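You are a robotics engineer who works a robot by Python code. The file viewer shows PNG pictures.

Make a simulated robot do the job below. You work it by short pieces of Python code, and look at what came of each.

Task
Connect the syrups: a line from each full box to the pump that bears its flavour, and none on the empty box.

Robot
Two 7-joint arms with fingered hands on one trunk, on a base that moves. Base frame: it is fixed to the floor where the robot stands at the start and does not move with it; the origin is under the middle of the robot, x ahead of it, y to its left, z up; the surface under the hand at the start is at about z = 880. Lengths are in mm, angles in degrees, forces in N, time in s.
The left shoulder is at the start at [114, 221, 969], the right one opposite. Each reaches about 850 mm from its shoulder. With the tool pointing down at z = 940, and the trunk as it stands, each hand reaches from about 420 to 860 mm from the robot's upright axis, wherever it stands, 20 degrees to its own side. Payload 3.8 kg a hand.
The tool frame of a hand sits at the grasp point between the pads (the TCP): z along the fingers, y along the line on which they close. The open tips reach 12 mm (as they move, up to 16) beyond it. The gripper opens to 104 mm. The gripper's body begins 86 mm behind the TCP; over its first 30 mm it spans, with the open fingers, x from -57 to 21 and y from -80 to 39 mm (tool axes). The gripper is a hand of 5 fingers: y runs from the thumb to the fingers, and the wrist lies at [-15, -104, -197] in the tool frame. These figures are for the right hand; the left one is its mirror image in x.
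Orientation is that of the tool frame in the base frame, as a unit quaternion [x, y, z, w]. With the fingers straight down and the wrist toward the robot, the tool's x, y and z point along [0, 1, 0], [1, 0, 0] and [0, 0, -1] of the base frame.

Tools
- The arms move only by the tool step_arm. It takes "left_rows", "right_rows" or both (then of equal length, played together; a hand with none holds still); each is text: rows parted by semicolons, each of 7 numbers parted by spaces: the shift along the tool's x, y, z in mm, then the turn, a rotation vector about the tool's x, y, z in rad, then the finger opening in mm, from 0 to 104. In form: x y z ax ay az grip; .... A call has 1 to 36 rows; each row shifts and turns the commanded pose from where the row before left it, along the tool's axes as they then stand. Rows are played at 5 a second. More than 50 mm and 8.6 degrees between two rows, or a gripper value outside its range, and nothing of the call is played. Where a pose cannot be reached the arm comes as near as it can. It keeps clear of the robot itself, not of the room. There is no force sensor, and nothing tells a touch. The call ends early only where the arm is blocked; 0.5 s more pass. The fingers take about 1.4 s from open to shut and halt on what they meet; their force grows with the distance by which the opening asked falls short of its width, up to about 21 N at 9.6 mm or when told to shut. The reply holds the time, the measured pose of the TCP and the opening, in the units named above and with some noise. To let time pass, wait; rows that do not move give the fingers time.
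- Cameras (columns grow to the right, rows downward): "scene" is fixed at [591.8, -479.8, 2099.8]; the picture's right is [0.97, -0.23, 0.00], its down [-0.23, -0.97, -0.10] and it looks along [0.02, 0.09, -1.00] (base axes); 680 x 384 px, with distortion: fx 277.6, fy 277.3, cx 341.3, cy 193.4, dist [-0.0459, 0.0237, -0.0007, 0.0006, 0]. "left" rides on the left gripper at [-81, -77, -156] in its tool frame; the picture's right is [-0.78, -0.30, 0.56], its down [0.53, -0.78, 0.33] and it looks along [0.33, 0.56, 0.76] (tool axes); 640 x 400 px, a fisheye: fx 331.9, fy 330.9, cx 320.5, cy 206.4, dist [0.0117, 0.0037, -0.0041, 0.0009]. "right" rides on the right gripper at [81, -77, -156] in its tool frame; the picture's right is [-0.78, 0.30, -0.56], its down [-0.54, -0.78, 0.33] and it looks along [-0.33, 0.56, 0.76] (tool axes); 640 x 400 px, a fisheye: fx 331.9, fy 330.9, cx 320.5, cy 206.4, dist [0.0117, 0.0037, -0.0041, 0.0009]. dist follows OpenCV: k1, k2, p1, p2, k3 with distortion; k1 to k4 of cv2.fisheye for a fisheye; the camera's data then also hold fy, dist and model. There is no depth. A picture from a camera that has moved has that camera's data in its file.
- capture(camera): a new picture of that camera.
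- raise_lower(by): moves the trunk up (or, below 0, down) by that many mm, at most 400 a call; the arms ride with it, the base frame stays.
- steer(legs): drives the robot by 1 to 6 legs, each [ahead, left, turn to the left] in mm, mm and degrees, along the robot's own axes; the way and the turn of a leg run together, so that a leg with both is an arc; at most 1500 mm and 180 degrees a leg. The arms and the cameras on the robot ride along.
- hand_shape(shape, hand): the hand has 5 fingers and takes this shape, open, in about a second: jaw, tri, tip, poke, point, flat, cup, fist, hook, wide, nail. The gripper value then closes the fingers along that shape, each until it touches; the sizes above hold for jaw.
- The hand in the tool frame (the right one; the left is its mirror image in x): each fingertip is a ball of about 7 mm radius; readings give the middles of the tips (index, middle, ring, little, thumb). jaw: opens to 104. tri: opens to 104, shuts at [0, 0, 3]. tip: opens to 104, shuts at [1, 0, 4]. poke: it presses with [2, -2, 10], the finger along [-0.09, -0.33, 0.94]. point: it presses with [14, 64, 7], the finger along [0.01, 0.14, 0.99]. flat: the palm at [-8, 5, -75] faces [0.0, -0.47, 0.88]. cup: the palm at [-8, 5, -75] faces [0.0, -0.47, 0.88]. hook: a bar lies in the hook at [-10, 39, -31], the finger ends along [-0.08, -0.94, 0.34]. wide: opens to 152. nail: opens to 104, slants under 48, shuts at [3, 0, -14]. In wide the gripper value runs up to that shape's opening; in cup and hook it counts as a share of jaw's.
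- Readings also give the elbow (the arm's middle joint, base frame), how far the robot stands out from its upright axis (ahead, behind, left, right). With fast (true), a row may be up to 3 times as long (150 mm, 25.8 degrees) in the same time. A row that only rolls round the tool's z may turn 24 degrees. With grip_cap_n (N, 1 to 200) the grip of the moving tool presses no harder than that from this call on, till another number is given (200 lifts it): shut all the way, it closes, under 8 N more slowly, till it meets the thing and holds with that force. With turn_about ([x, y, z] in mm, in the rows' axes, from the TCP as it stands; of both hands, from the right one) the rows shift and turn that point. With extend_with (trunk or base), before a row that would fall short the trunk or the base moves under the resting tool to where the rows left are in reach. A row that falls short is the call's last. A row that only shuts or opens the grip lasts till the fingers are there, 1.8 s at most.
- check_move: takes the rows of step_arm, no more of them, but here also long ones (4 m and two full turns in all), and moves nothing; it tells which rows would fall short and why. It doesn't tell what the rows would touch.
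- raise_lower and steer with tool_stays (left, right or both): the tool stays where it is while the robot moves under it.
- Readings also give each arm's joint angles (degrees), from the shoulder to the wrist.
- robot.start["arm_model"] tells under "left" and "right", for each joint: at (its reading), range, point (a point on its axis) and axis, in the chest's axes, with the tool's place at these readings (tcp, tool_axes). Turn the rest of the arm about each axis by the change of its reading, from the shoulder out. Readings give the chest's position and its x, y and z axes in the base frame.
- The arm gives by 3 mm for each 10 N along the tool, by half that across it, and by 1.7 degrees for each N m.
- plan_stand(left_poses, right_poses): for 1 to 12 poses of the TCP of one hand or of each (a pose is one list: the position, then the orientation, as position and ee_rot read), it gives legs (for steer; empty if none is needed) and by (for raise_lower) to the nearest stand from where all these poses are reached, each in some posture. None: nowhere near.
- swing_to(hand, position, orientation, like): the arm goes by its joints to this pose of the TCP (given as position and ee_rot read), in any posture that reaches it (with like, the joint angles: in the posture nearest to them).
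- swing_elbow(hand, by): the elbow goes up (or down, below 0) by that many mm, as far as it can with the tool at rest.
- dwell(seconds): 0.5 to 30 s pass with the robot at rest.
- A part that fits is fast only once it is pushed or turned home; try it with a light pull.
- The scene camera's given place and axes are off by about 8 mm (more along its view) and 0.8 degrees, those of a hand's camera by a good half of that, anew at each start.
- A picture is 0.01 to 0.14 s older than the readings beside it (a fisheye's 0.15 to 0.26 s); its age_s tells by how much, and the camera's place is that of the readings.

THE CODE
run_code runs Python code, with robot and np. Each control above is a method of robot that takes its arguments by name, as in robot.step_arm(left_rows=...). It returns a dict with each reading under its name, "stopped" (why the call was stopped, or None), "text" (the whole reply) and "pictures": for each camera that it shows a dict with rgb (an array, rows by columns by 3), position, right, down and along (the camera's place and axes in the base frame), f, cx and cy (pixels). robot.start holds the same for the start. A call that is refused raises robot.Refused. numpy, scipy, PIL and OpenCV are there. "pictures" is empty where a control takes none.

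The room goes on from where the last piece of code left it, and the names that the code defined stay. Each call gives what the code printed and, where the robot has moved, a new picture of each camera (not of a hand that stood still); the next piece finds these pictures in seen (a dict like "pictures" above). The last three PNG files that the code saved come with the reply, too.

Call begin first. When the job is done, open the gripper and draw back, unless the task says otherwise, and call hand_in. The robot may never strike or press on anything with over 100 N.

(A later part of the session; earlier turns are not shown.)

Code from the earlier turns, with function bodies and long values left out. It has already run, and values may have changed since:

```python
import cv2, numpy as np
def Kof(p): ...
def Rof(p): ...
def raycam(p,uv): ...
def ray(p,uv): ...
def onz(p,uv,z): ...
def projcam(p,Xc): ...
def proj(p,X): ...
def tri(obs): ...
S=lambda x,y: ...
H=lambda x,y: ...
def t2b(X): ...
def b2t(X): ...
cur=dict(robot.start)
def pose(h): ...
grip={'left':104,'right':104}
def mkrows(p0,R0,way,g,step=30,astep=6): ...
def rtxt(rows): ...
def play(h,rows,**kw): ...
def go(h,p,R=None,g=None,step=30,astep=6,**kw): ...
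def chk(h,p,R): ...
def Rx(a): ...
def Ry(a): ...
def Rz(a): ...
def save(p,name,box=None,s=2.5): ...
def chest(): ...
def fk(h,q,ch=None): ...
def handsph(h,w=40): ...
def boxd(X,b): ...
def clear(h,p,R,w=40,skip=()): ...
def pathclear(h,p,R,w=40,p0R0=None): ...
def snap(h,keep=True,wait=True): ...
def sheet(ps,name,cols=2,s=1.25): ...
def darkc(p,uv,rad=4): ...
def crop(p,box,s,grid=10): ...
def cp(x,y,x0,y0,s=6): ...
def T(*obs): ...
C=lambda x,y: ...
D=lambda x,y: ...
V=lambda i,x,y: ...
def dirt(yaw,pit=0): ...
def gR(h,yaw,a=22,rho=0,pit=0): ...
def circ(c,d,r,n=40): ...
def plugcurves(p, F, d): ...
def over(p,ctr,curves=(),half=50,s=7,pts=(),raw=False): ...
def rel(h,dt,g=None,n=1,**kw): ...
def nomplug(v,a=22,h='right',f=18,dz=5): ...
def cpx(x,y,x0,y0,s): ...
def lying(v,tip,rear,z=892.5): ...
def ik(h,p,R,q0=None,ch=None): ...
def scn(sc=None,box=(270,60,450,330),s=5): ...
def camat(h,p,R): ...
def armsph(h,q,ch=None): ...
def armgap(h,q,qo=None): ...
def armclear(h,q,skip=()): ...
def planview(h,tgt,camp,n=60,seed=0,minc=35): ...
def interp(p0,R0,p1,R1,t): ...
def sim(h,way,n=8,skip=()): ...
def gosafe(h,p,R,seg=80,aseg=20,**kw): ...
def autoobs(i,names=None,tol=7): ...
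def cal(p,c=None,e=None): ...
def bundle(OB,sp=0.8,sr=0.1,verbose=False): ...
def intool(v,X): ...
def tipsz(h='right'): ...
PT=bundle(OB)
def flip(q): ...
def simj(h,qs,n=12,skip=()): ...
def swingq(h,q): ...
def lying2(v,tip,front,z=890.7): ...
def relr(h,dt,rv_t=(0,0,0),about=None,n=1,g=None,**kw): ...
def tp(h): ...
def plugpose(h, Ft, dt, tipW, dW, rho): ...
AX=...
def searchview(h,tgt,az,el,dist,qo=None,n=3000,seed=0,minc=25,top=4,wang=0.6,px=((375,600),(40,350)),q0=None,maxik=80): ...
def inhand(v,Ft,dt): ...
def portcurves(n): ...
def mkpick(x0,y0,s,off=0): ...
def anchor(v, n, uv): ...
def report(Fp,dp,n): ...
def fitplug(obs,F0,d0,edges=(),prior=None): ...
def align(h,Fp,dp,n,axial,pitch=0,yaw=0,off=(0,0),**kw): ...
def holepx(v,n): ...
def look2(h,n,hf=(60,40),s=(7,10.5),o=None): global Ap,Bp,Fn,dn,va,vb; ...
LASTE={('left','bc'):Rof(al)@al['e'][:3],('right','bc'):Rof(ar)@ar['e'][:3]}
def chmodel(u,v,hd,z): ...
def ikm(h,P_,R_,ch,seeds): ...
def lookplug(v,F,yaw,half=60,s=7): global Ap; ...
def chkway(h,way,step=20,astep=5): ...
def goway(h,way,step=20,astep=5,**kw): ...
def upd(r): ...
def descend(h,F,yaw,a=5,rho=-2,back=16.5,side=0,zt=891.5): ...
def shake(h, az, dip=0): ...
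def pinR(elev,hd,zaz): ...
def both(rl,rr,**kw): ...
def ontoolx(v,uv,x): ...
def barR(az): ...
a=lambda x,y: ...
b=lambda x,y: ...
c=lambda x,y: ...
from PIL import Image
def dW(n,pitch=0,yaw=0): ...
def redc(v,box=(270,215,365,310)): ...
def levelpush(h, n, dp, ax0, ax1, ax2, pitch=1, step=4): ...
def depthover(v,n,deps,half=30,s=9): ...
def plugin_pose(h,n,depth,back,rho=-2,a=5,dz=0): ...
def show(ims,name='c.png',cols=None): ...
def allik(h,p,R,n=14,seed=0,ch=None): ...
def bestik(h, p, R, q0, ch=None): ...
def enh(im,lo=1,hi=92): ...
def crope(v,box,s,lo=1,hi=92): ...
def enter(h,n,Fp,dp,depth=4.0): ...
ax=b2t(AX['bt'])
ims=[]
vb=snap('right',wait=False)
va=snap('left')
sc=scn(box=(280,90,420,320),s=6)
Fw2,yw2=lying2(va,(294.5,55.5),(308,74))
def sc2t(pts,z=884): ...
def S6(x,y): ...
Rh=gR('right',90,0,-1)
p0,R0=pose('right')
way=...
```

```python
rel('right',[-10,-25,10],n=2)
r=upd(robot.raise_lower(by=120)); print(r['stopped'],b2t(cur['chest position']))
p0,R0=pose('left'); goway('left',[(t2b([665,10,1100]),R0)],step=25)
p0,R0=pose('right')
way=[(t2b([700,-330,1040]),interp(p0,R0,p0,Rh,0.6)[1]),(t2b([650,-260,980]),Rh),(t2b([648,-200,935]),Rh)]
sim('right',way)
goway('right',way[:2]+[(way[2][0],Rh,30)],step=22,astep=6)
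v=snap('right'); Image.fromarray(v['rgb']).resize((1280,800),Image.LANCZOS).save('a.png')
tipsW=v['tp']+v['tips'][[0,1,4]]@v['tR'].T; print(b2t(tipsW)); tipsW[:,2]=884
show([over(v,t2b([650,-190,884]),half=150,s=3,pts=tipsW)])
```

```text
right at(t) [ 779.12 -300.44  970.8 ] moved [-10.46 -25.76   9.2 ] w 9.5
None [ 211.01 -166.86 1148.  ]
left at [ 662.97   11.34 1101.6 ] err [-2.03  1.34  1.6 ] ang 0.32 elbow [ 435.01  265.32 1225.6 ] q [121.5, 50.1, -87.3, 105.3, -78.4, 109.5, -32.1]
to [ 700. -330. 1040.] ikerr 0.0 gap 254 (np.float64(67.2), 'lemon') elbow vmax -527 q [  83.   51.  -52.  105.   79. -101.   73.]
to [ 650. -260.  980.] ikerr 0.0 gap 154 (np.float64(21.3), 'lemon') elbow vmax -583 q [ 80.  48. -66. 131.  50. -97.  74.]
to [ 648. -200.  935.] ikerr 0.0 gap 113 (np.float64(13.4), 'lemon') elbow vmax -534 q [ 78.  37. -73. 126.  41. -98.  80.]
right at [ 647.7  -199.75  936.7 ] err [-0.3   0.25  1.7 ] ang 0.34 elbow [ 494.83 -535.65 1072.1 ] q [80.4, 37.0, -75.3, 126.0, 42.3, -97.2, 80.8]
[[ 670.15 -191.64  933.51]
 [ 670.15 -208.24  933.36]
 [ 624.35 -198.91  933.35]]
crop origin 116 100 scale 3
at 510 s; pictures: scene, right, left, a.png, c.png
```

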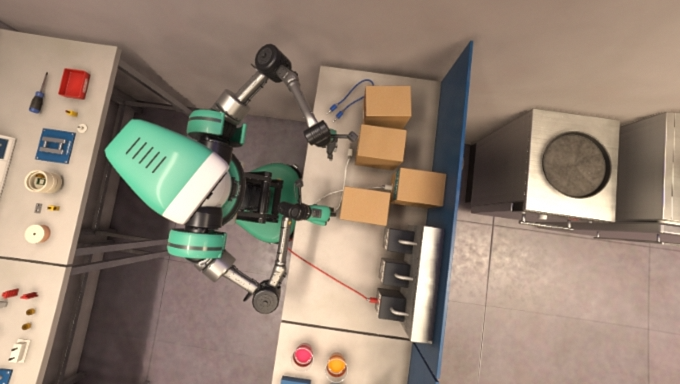

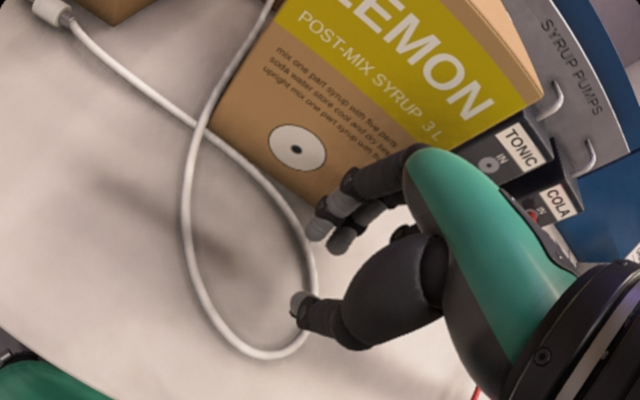

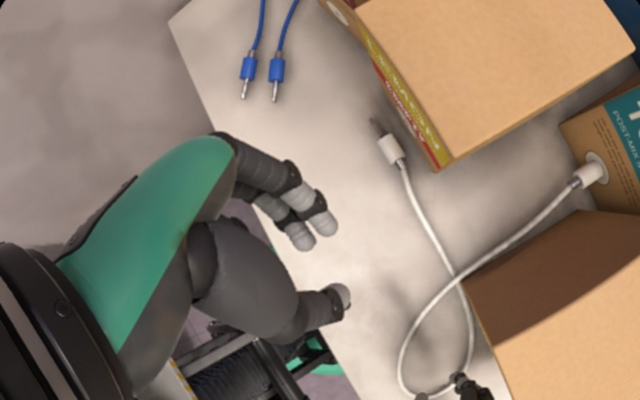

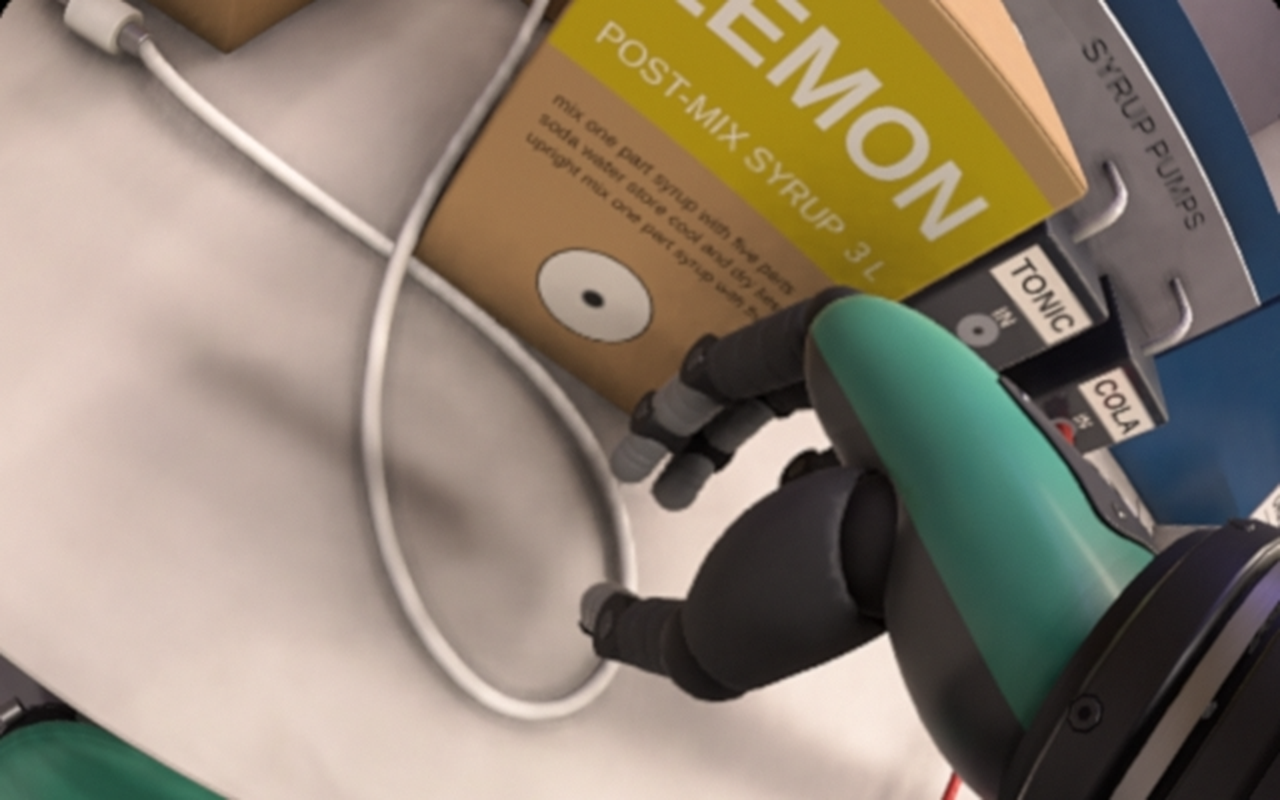

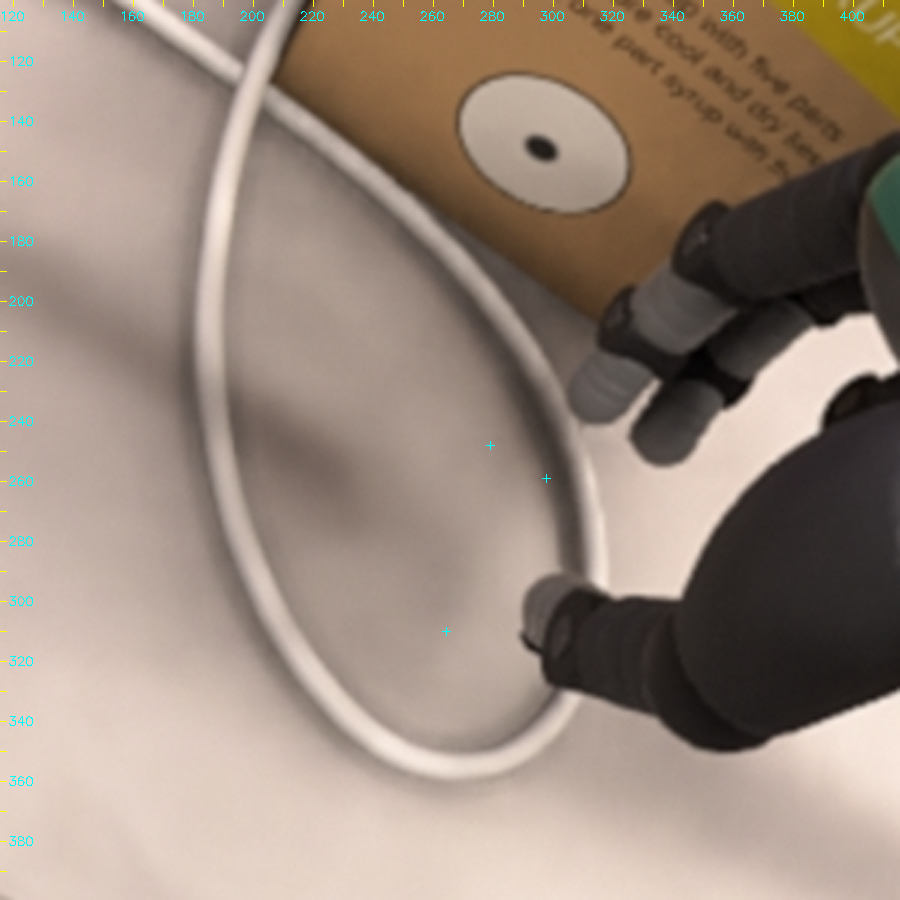

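```python
goway('right',[(t2b([647,-191,905]),Rh)],step=12)
e=np.array([647,-191,891.3])-b2t(pose('right')[0]); rel('right',e,n=3); print(tipsz('right'))
rel('right',[-10,-35,0],n=4,g=36); print(tipsz('right'))
rel('right',[0,-40,0],n=4,g=45); print(tipsz('right'))
v=snap('right'); vl=snap('left',wait=False); Image.fromarray(np.vstack([v['rgb'],vl['rgb']])).resize((960,1200),Image.LANCZOS).save('a.png')
```

```text
right at [ 648.26 -193.11  904.4 ] err [ 1.26 -2.11 -0.6 ] ang 0.48 elbow [ 493.4  -535.02 1062.9 ] q [77.9, 36.3, -79.4, 124.8, 37.2, -93.9, 83.0]
right at(t) [ 646.45 -189.52  892.8 ] moved [ -1.81   3.59 -11.6 ] w 29.4
[889.78 889.44 890.06]
right at(t) [ 637.91 -224.18  892.  ] moved [ -8.54 -34.66  -0.8 ] w 36.1
[888.47 887.77 888.93]
right at(t) [ 640.76 -260.9   893.6 ] moved [  2.85 -36.72   1.6 ] w 41.7
[890.14 889.96 889.78]
at 516 s; pictures: scene, right, a.png
```

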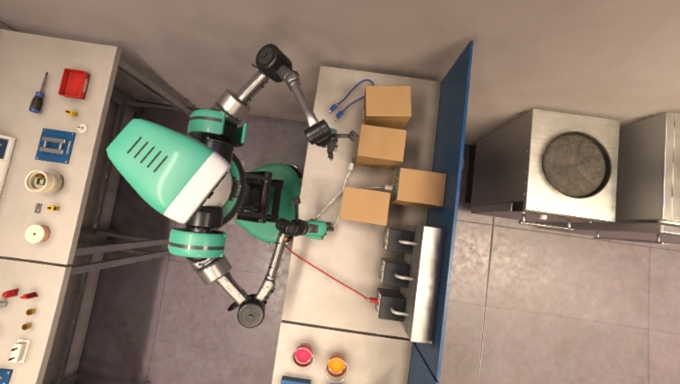

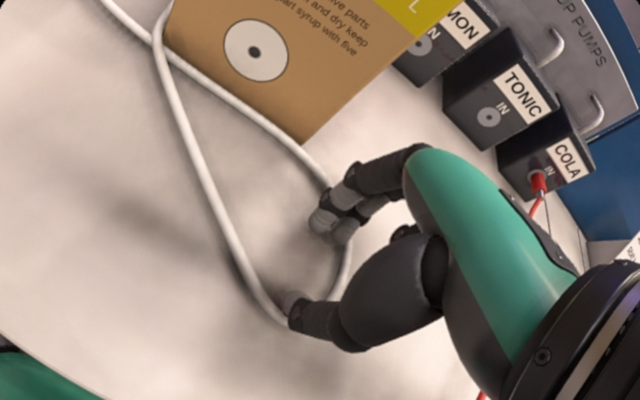

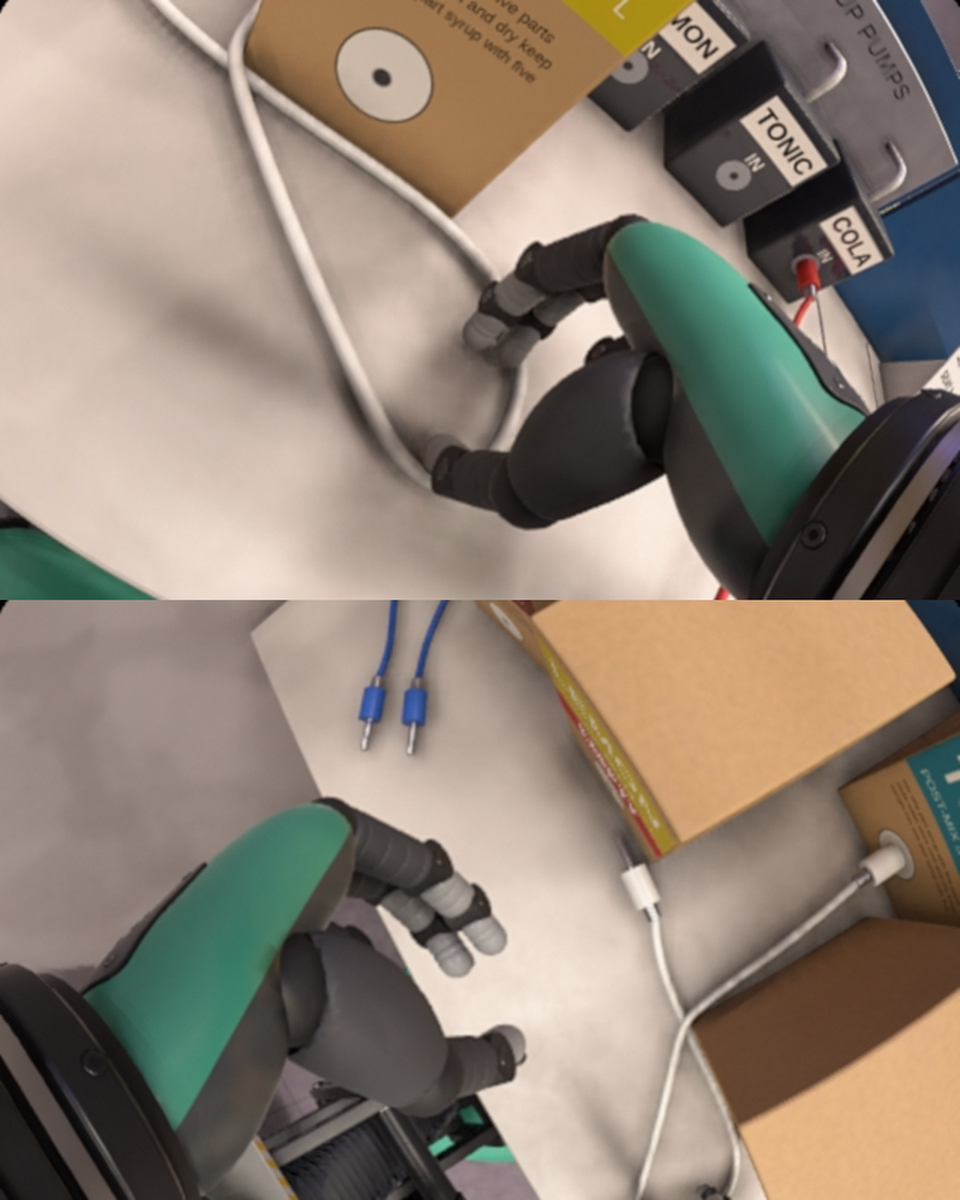

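```python
ims=[]
for k in range(3):
    rel('right',[2,-16,0],n=3); vl=snap('left'); ims.append(crop(vl,(400,170,520,350),5))
print(tipsz('right'))
show(ims,'a.png')
```

```text
right at(t) [ 641.55 -278.59  893.7 ] moved [ -0.44 -19.23   1.4 ] w 31.7
right at(t) [ 642.48 -289.38  895.9 ] moved [  0.52 -14.47   0.2 ] w 55.2
right at(t) [ 644.09 -307.82  895.3 ] moved [  3.43 -13.68  -0.6 ] w 44.4
[891.92 892.57 890.65]
at 521 s; pictures: scene, right, a.png
```

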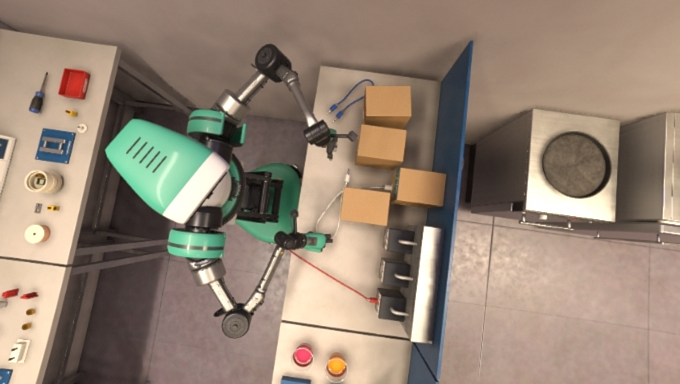

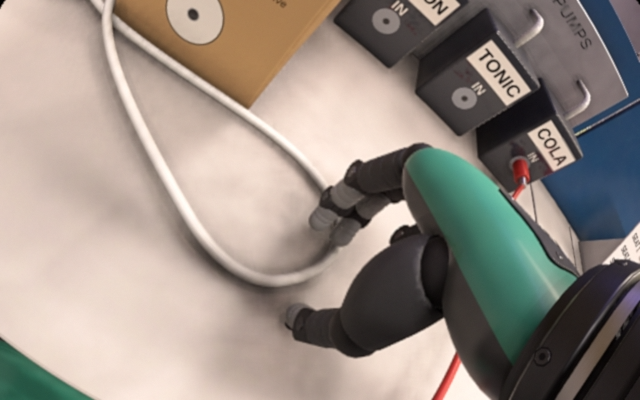

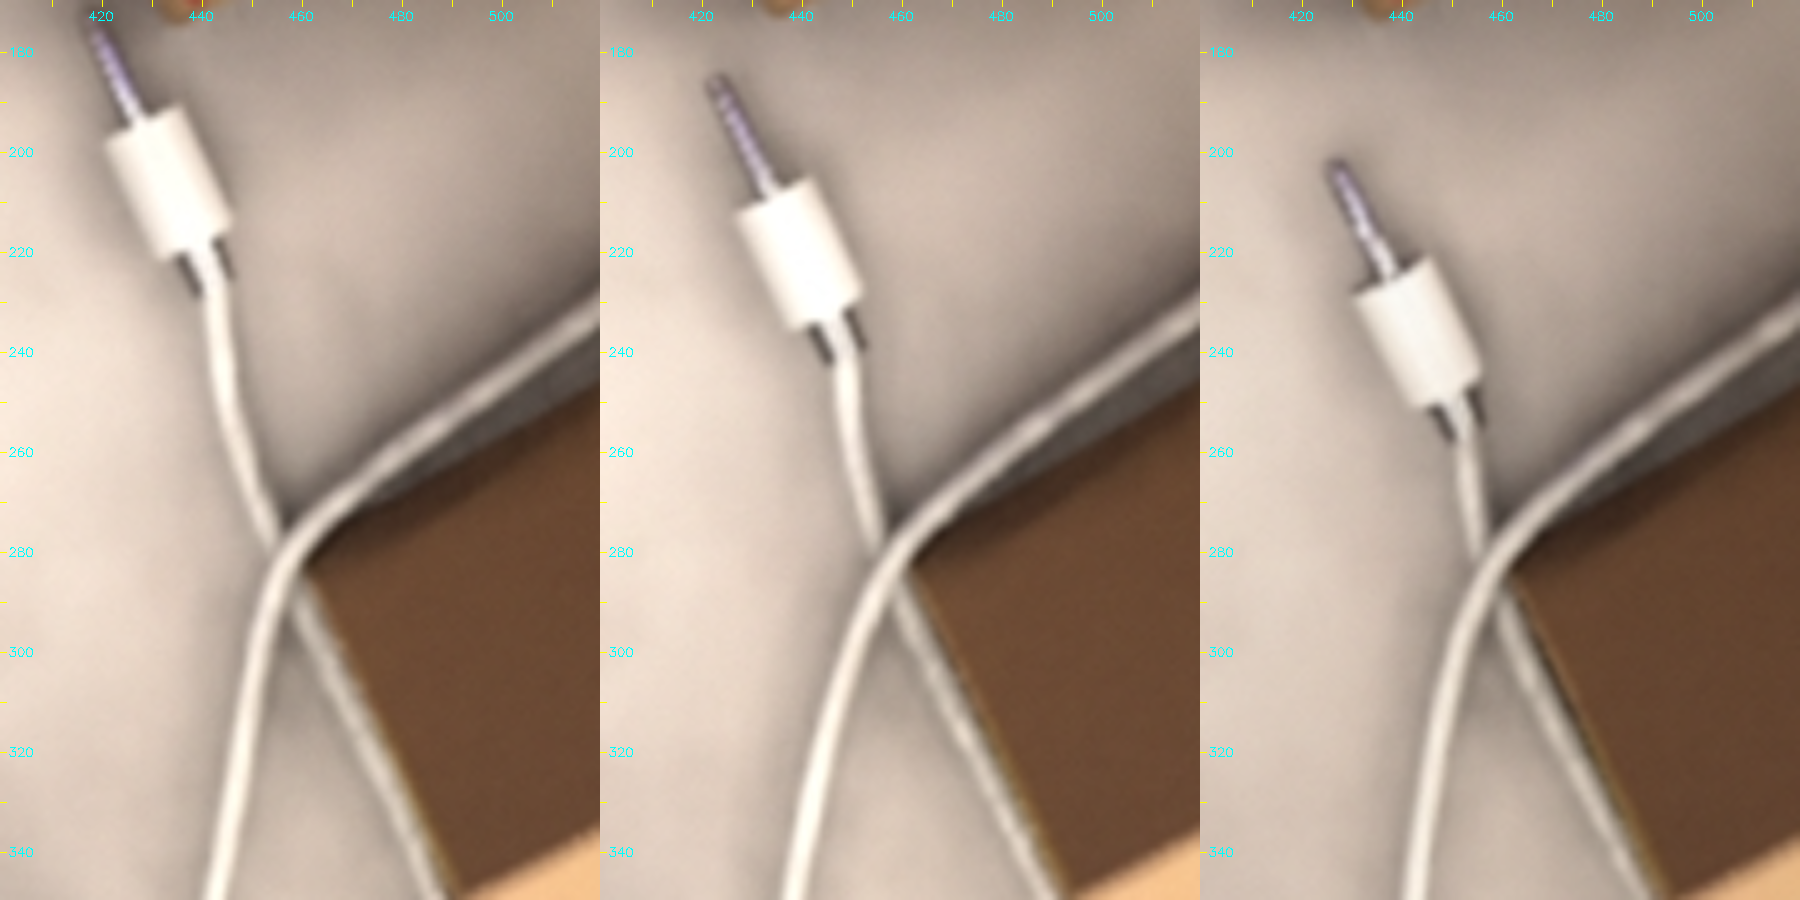

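```python
v=snap('right',wait=False)
show([over(v,(320,240),half=75,s=7,pts=v['tp']+v['tips'][[0,1,4]]@v['tR'].T),crop(vl,(380,200,580,400),5)])
print(v['tips'],cur['right_joint angles'],b2t(cur['right_elbow']))
print(b2t(onz(cal(v),[(108,40),(150,150),(200,235),(270,281),(320,268),(343,245),(325,190),(280,135),(170,60)],884)).round())
```

```text
crop origin 245 165 scale 7
[[  8.6  29.7   4.4]
 [ -8.9  28.9   3.6]
 [-25.1  -6.2 -55.6]
 [-35.7  -8.2 -61.8]
 [  0.4 -29.8   3.3]] [74.9, 62.8, -77.0, 135.5, 39.5, -79.7, 74.8] [ 405.24 -632.38 1086.1 ]
[[ 703. -117.  884.]
 [ 655. -193.  884.]
 [ 629. -242.  884.]
 [ 627. -288.  884.]
 [ 650. -314.  884.]
 [ 674. -325.  884.]
 [ 704. -299.  884.]
 [ 721. -253.  884.]
 [ 720. -160.  884.]]
at 521 s; pictures: none, as the robot has not moved
```

```python
show([over(v,(320,240),half=75,s=6,pts=v['tp']+v['tips'][[0,1,4]]@v['tR'].T),crop(vl,(380,200,580,400),4.5)],'a.png')
```

```text
crop origin 245 165 scale 6
at 521 s; pictures: a.png
```

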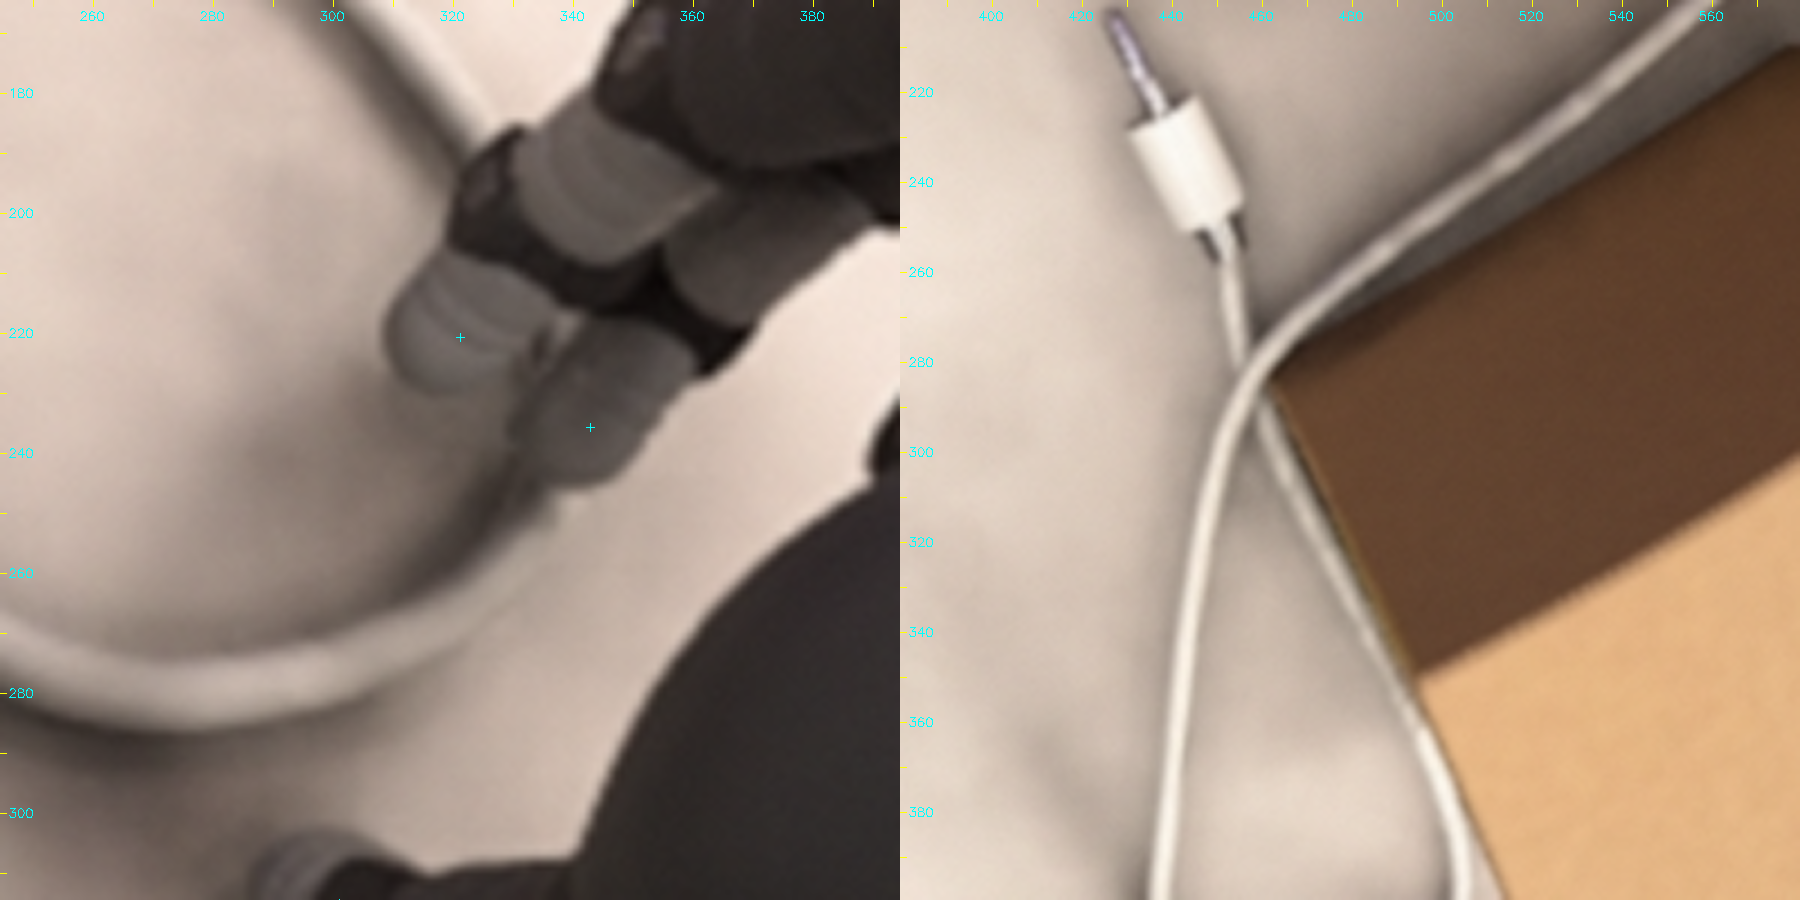

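```python
ims=[]
for k in range(3):
    rel('right',[-4,-14,0],n=3); vl=snap('left'); ims.append(crop(vl,(400,200,520,380),5))
print(tipsz('right'))
show(ims,'a.png')
```

```text
right at(t) [ 639.1  -323.56  895.5 ] moved [ -5.92 -14.16   0.4 ] w 44.8
right at(t) [ 635.06 -336.46  895.9 ] moved [ -4.14 -12.94   0.4 ] w 45.6
right at(t) [ 631.22 -350.47  895.6 ] moved [ -4.07 -13.67  -0.2 ] w 44.4
[891.76 892.47 890.82]
at 525 s; pictures: scene, right, a.png
```

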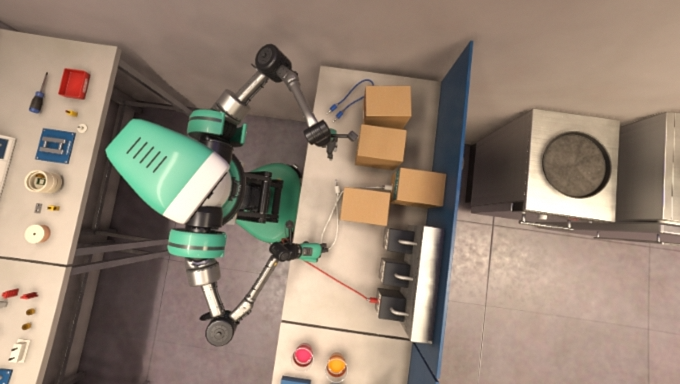

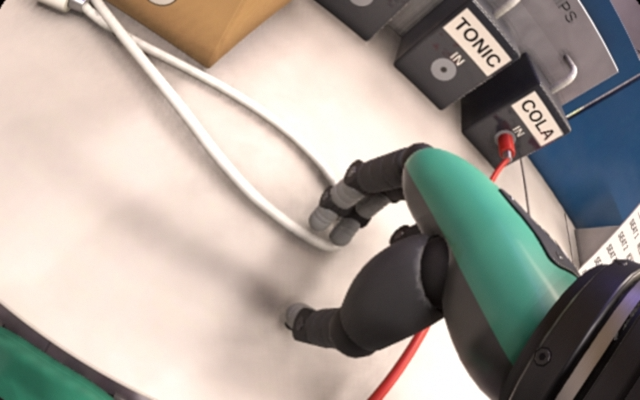

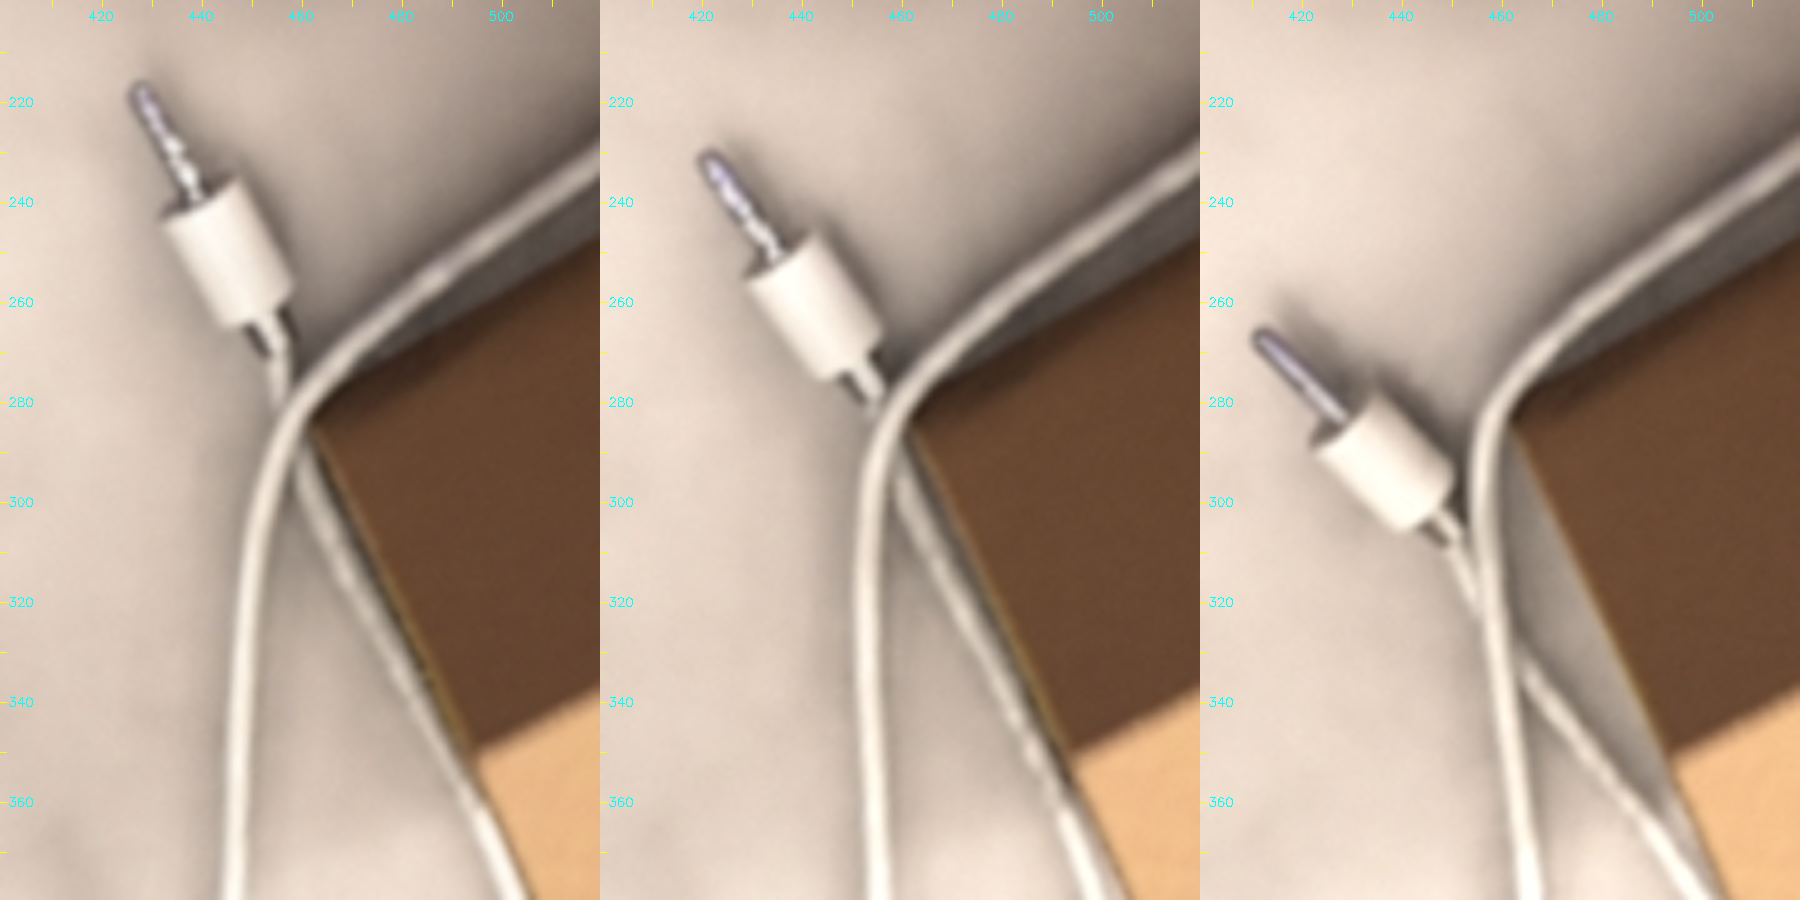

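```python
rel('right',[2,10,0],n=2)
rel('right',[0,0,45],n=5)
goway('right',[(t2b([640,-265,945]),Rh)],step=20)
v=snap('right'); vl=snap('left',wait=False); Image.fromarray(np.vstack([v['rgb'],vl['rgb']])).resize((1120,1400),Image.LANCZOS).save('a.png')
```

```text
right at(t) [ 633.34 -342.59  894.4 ] moved [ 2.08  7.98 -0.7 ] w 44.0
right at(t) [ 634.13 -345.49  937.2 ] moved [ 0.8  -2.91 42.8 ] w 45.5
right at [ 640.54 -263.13  944.9 ] err [ 0.54  1.87 -0.1 ] ang 0.36 elbow [ 454.29 -596.09 1091.1 ] q [80.9, 51.9, -73.7, 134.2, 46.4, -91.6, 77.6]
at 530 s; pictures: scene, right, a.png
```

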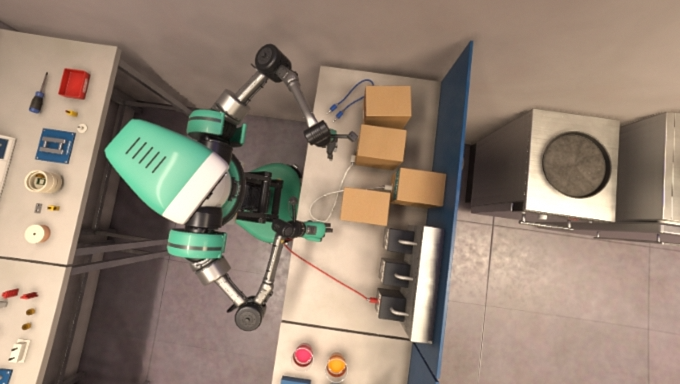

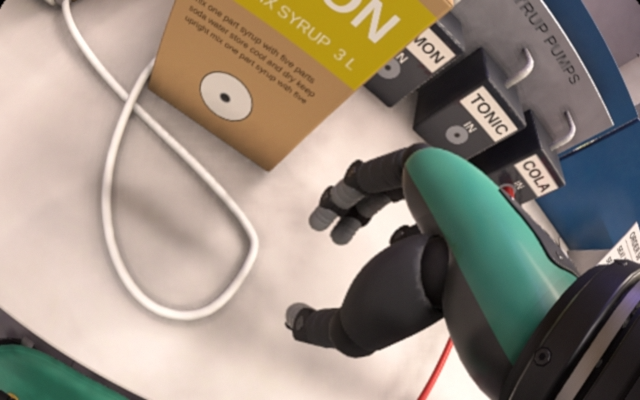

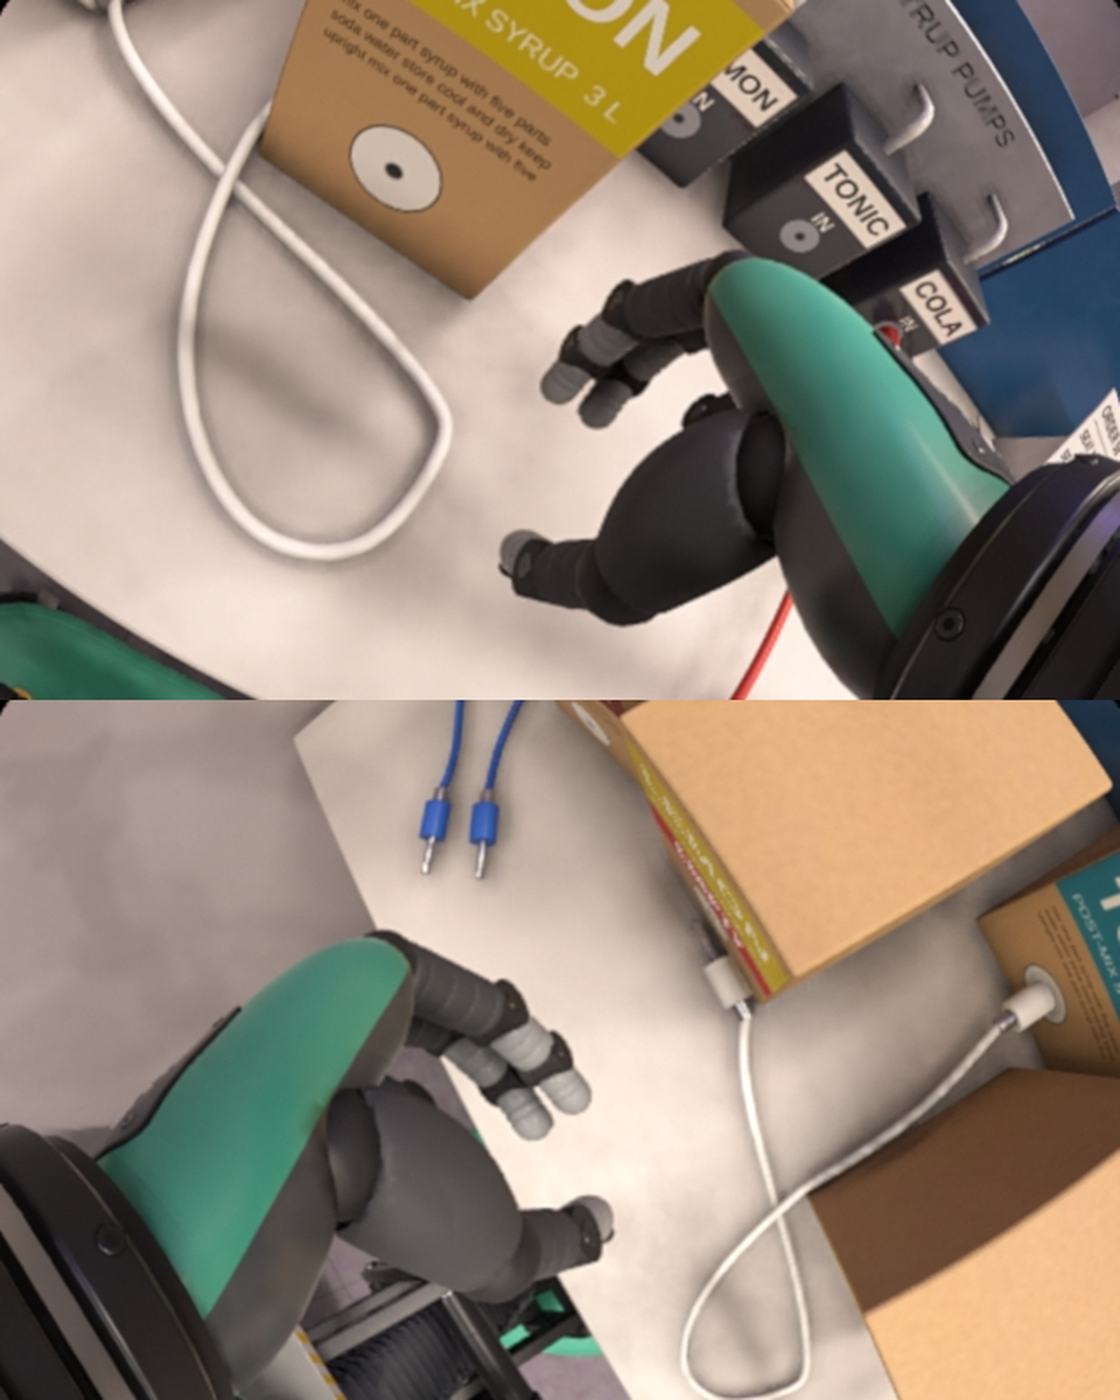

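```python
r=upd(robot.hand_shape(shape='nail',hand='right')); grip['right']=104
play('right',[[0,0,0,0,0,0,0]],grip_cap_n=5); print(np.array(cur['right_fingertips']),cur['right_width'])
v0=snap('right')
play('right',[[0,0,0,0,0,0,20]]); print(np.array(cur['right_fingertips']),cur['right_width'])
v=snap('right')
show([crop(v0,(270,170,410,330),5.5),crop(v,(270,170,410,330),5.5)],'a.png')
pts=np.array([(232,175),(205,250),(187,340),(192,420),(222,495),(275,540),(330,552),(400,510),(445,425),(380,340),(300,260)])/1.75-.2
print(b2t(onz(cal(v),pts,883.5)).round())
```

```text
[[  4.2   6.9 -12.6]
 [ -9.2  -4.4 -47.2]
 [-25.3  -8.1 -54.5]
 [-37.2  -8.  -62.4]
 [  1.2 -29.4 -15. ]] 21.0
[[  2.   16.5 -13.1]
 [ -9.2  -4.4 -47.2]
 [-25.3  -8.1 -54.5]
 [-37.2  -8.  -62.4]
 [  1.5 -18.4 -15.3]] 19.2
[[ 703. -102.  884.]
 [ 666. -116.  884.]
 [ 631. -134.  884.]
 [ 606. -153.  884.]
 [ 589. -176.  884.]
 [ 585. -200.  884.]
 [ 591. -220.  884.]
 [ 618. -237.  884.]
 [ 660. -239.  884.]
 [ 677. -198.  884.]
 [ 687. -151.  884.]]
at 538 s; pictures: scene, right, a.png
```

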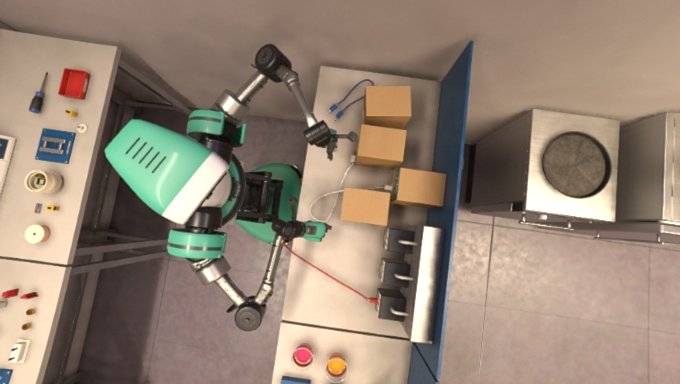

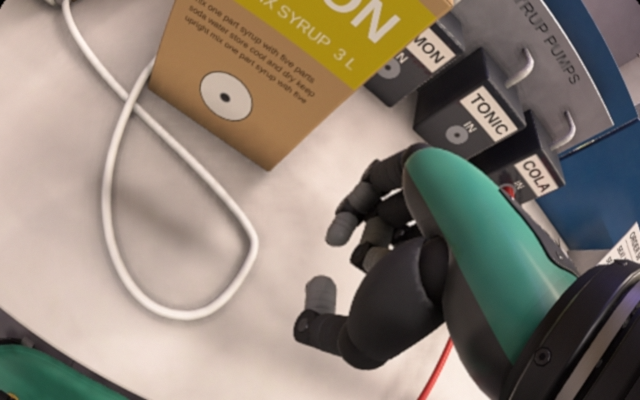

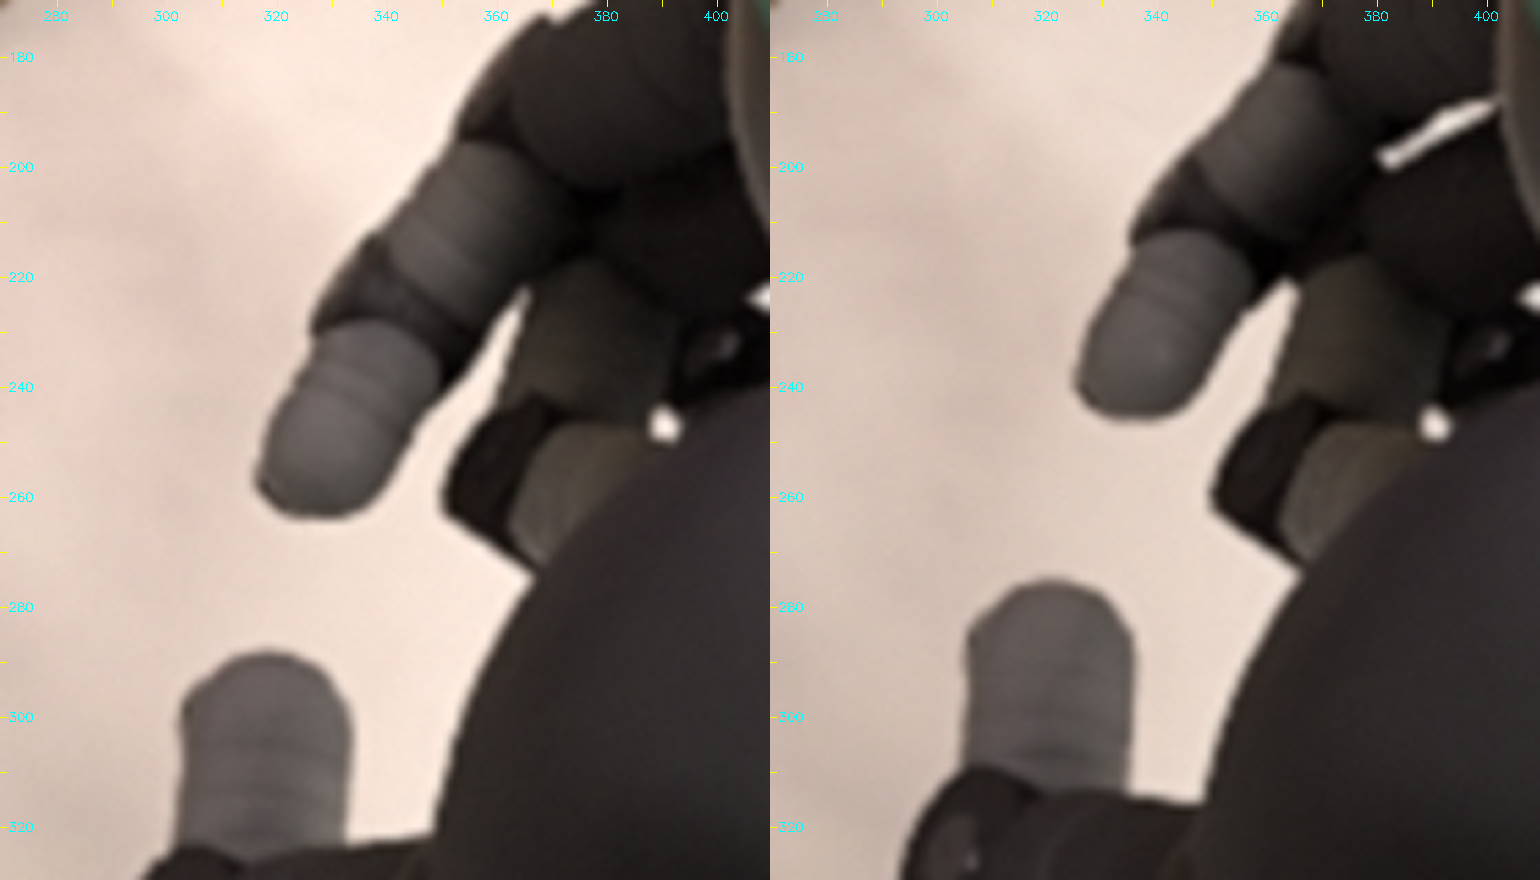

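```python
Rn=gR('right',53,0,0); C=np.array([597,-164,0.]); pn=t2b(C+[0,0,890])-Rn@np.array([1.7,-1,0])
way=[(pn+[0,0,35],Rn),(pn,Rn)]
sim('right',way); goway('right',way,step=15)
v=snap('right')
tipsW=v['tp']+v['tips'][[0,4]]@v['tR'].T; print(b2t(tipsW)); t2=tipsW.copy(); t2[:,2]=883.5
show([over(v,(310,265),half=70,s=6,pts=np.r_[t2,[t2.mean(0)]])],'a.png')
```

```text
to [ 596.78 -165.96  925.  ] ikerr 0.0 gap 61 (np.float64(31.2), 'lemon') elbow vmax -442 q [  99.   17.  -95.  118.   63. -113.  134.]
to [ 596.78 -165.96  890.  ] ikerr 0.0 gap 63 (np.float64(-3.0), 'table') elbow vmax -439 q [  97.   17.  -98.  117.   59. -110.  135.]
right at [ 595.76 -167.95  890.2 ] err [-1.02 -1.99  0.2 ] ang 0.30 elbow [ 542.84 -435.81 1141.7 ] q [99.3, 16.7, -100.4, 117.4, 61.6, -108.8, 136.7]
[[ 609.93 -176.08  903.4 ]
 [ 581.71 -155.54  905.58]]
crop origin 240 195 scale 6
at 541 s; pictures: scene, right, a.png
```

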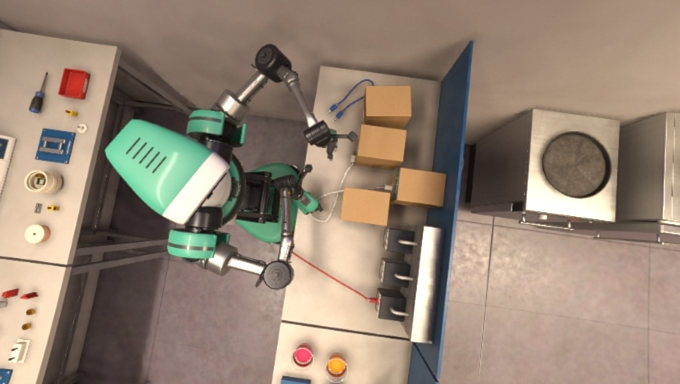

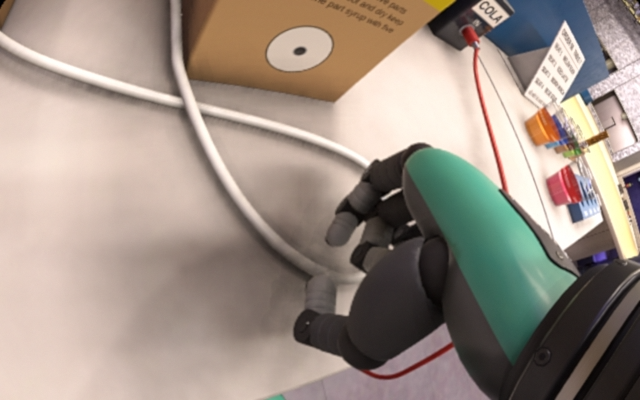

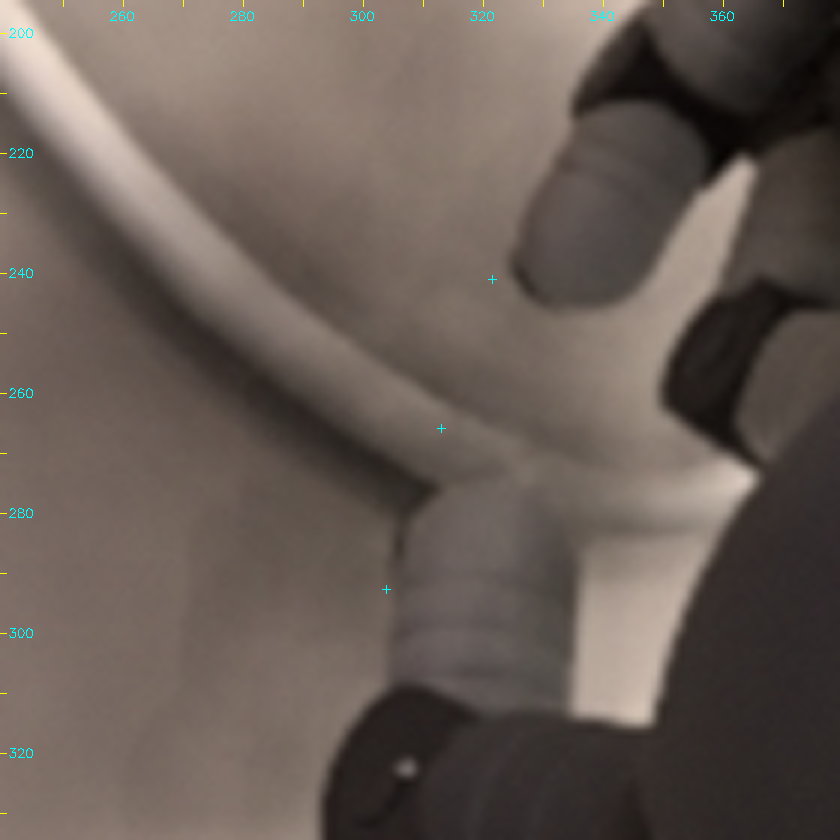

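```python
rel('right',[0,0,-13],n=3); print(tipsz('right'))
rel('right',[0,0,-4.5],n=2); print(tipsz('right'))
v0=snap('right')
play('right',[[0,0,0,0,0,0,0]]*3,grip_cap_n=5); print(np.array(cur['right_fingertips'])[[0,4]],cur['right_width'],tipsz('right'))
v1=snap('right')
rel('right',[0,0,16],n=2); print(np.array(cur['right_fingertips'])[[0,4]],cur['right_width'],tipsz('right'))
v2=snap('right')
show([crop(x,(260,200,380,320),5) for x in (v0,v1,v2)],'a.png')
```

```text
right at(t) [ 596.19 -167.68  874.9 ] moved [  0.69   0.16 -15.4 ] w 19.2
[888.   922.14 890.18]
right at(t) [ 596.3  -167.96  873.6 ] moved [ 0.11 -0.28 -1.3 ] w 19.6
[887.53 920.83 888.84]
[[  4.    6.7 -11.4]
 [  2.8 -11.1 -14.1]] 0.6 [885.2  921.03 887.86]
right at(t) [ 596.03 -167.53  887.1 ] moved [ 1.   -0.37 13.9 ] w 1.3
[[  4.1   6.8 -12.8]
 [  3.1 -10.5 -14.9]] 1.3 [899.88 944.46 901.98]
at 547 s; pictures: scene, right, a.png
```

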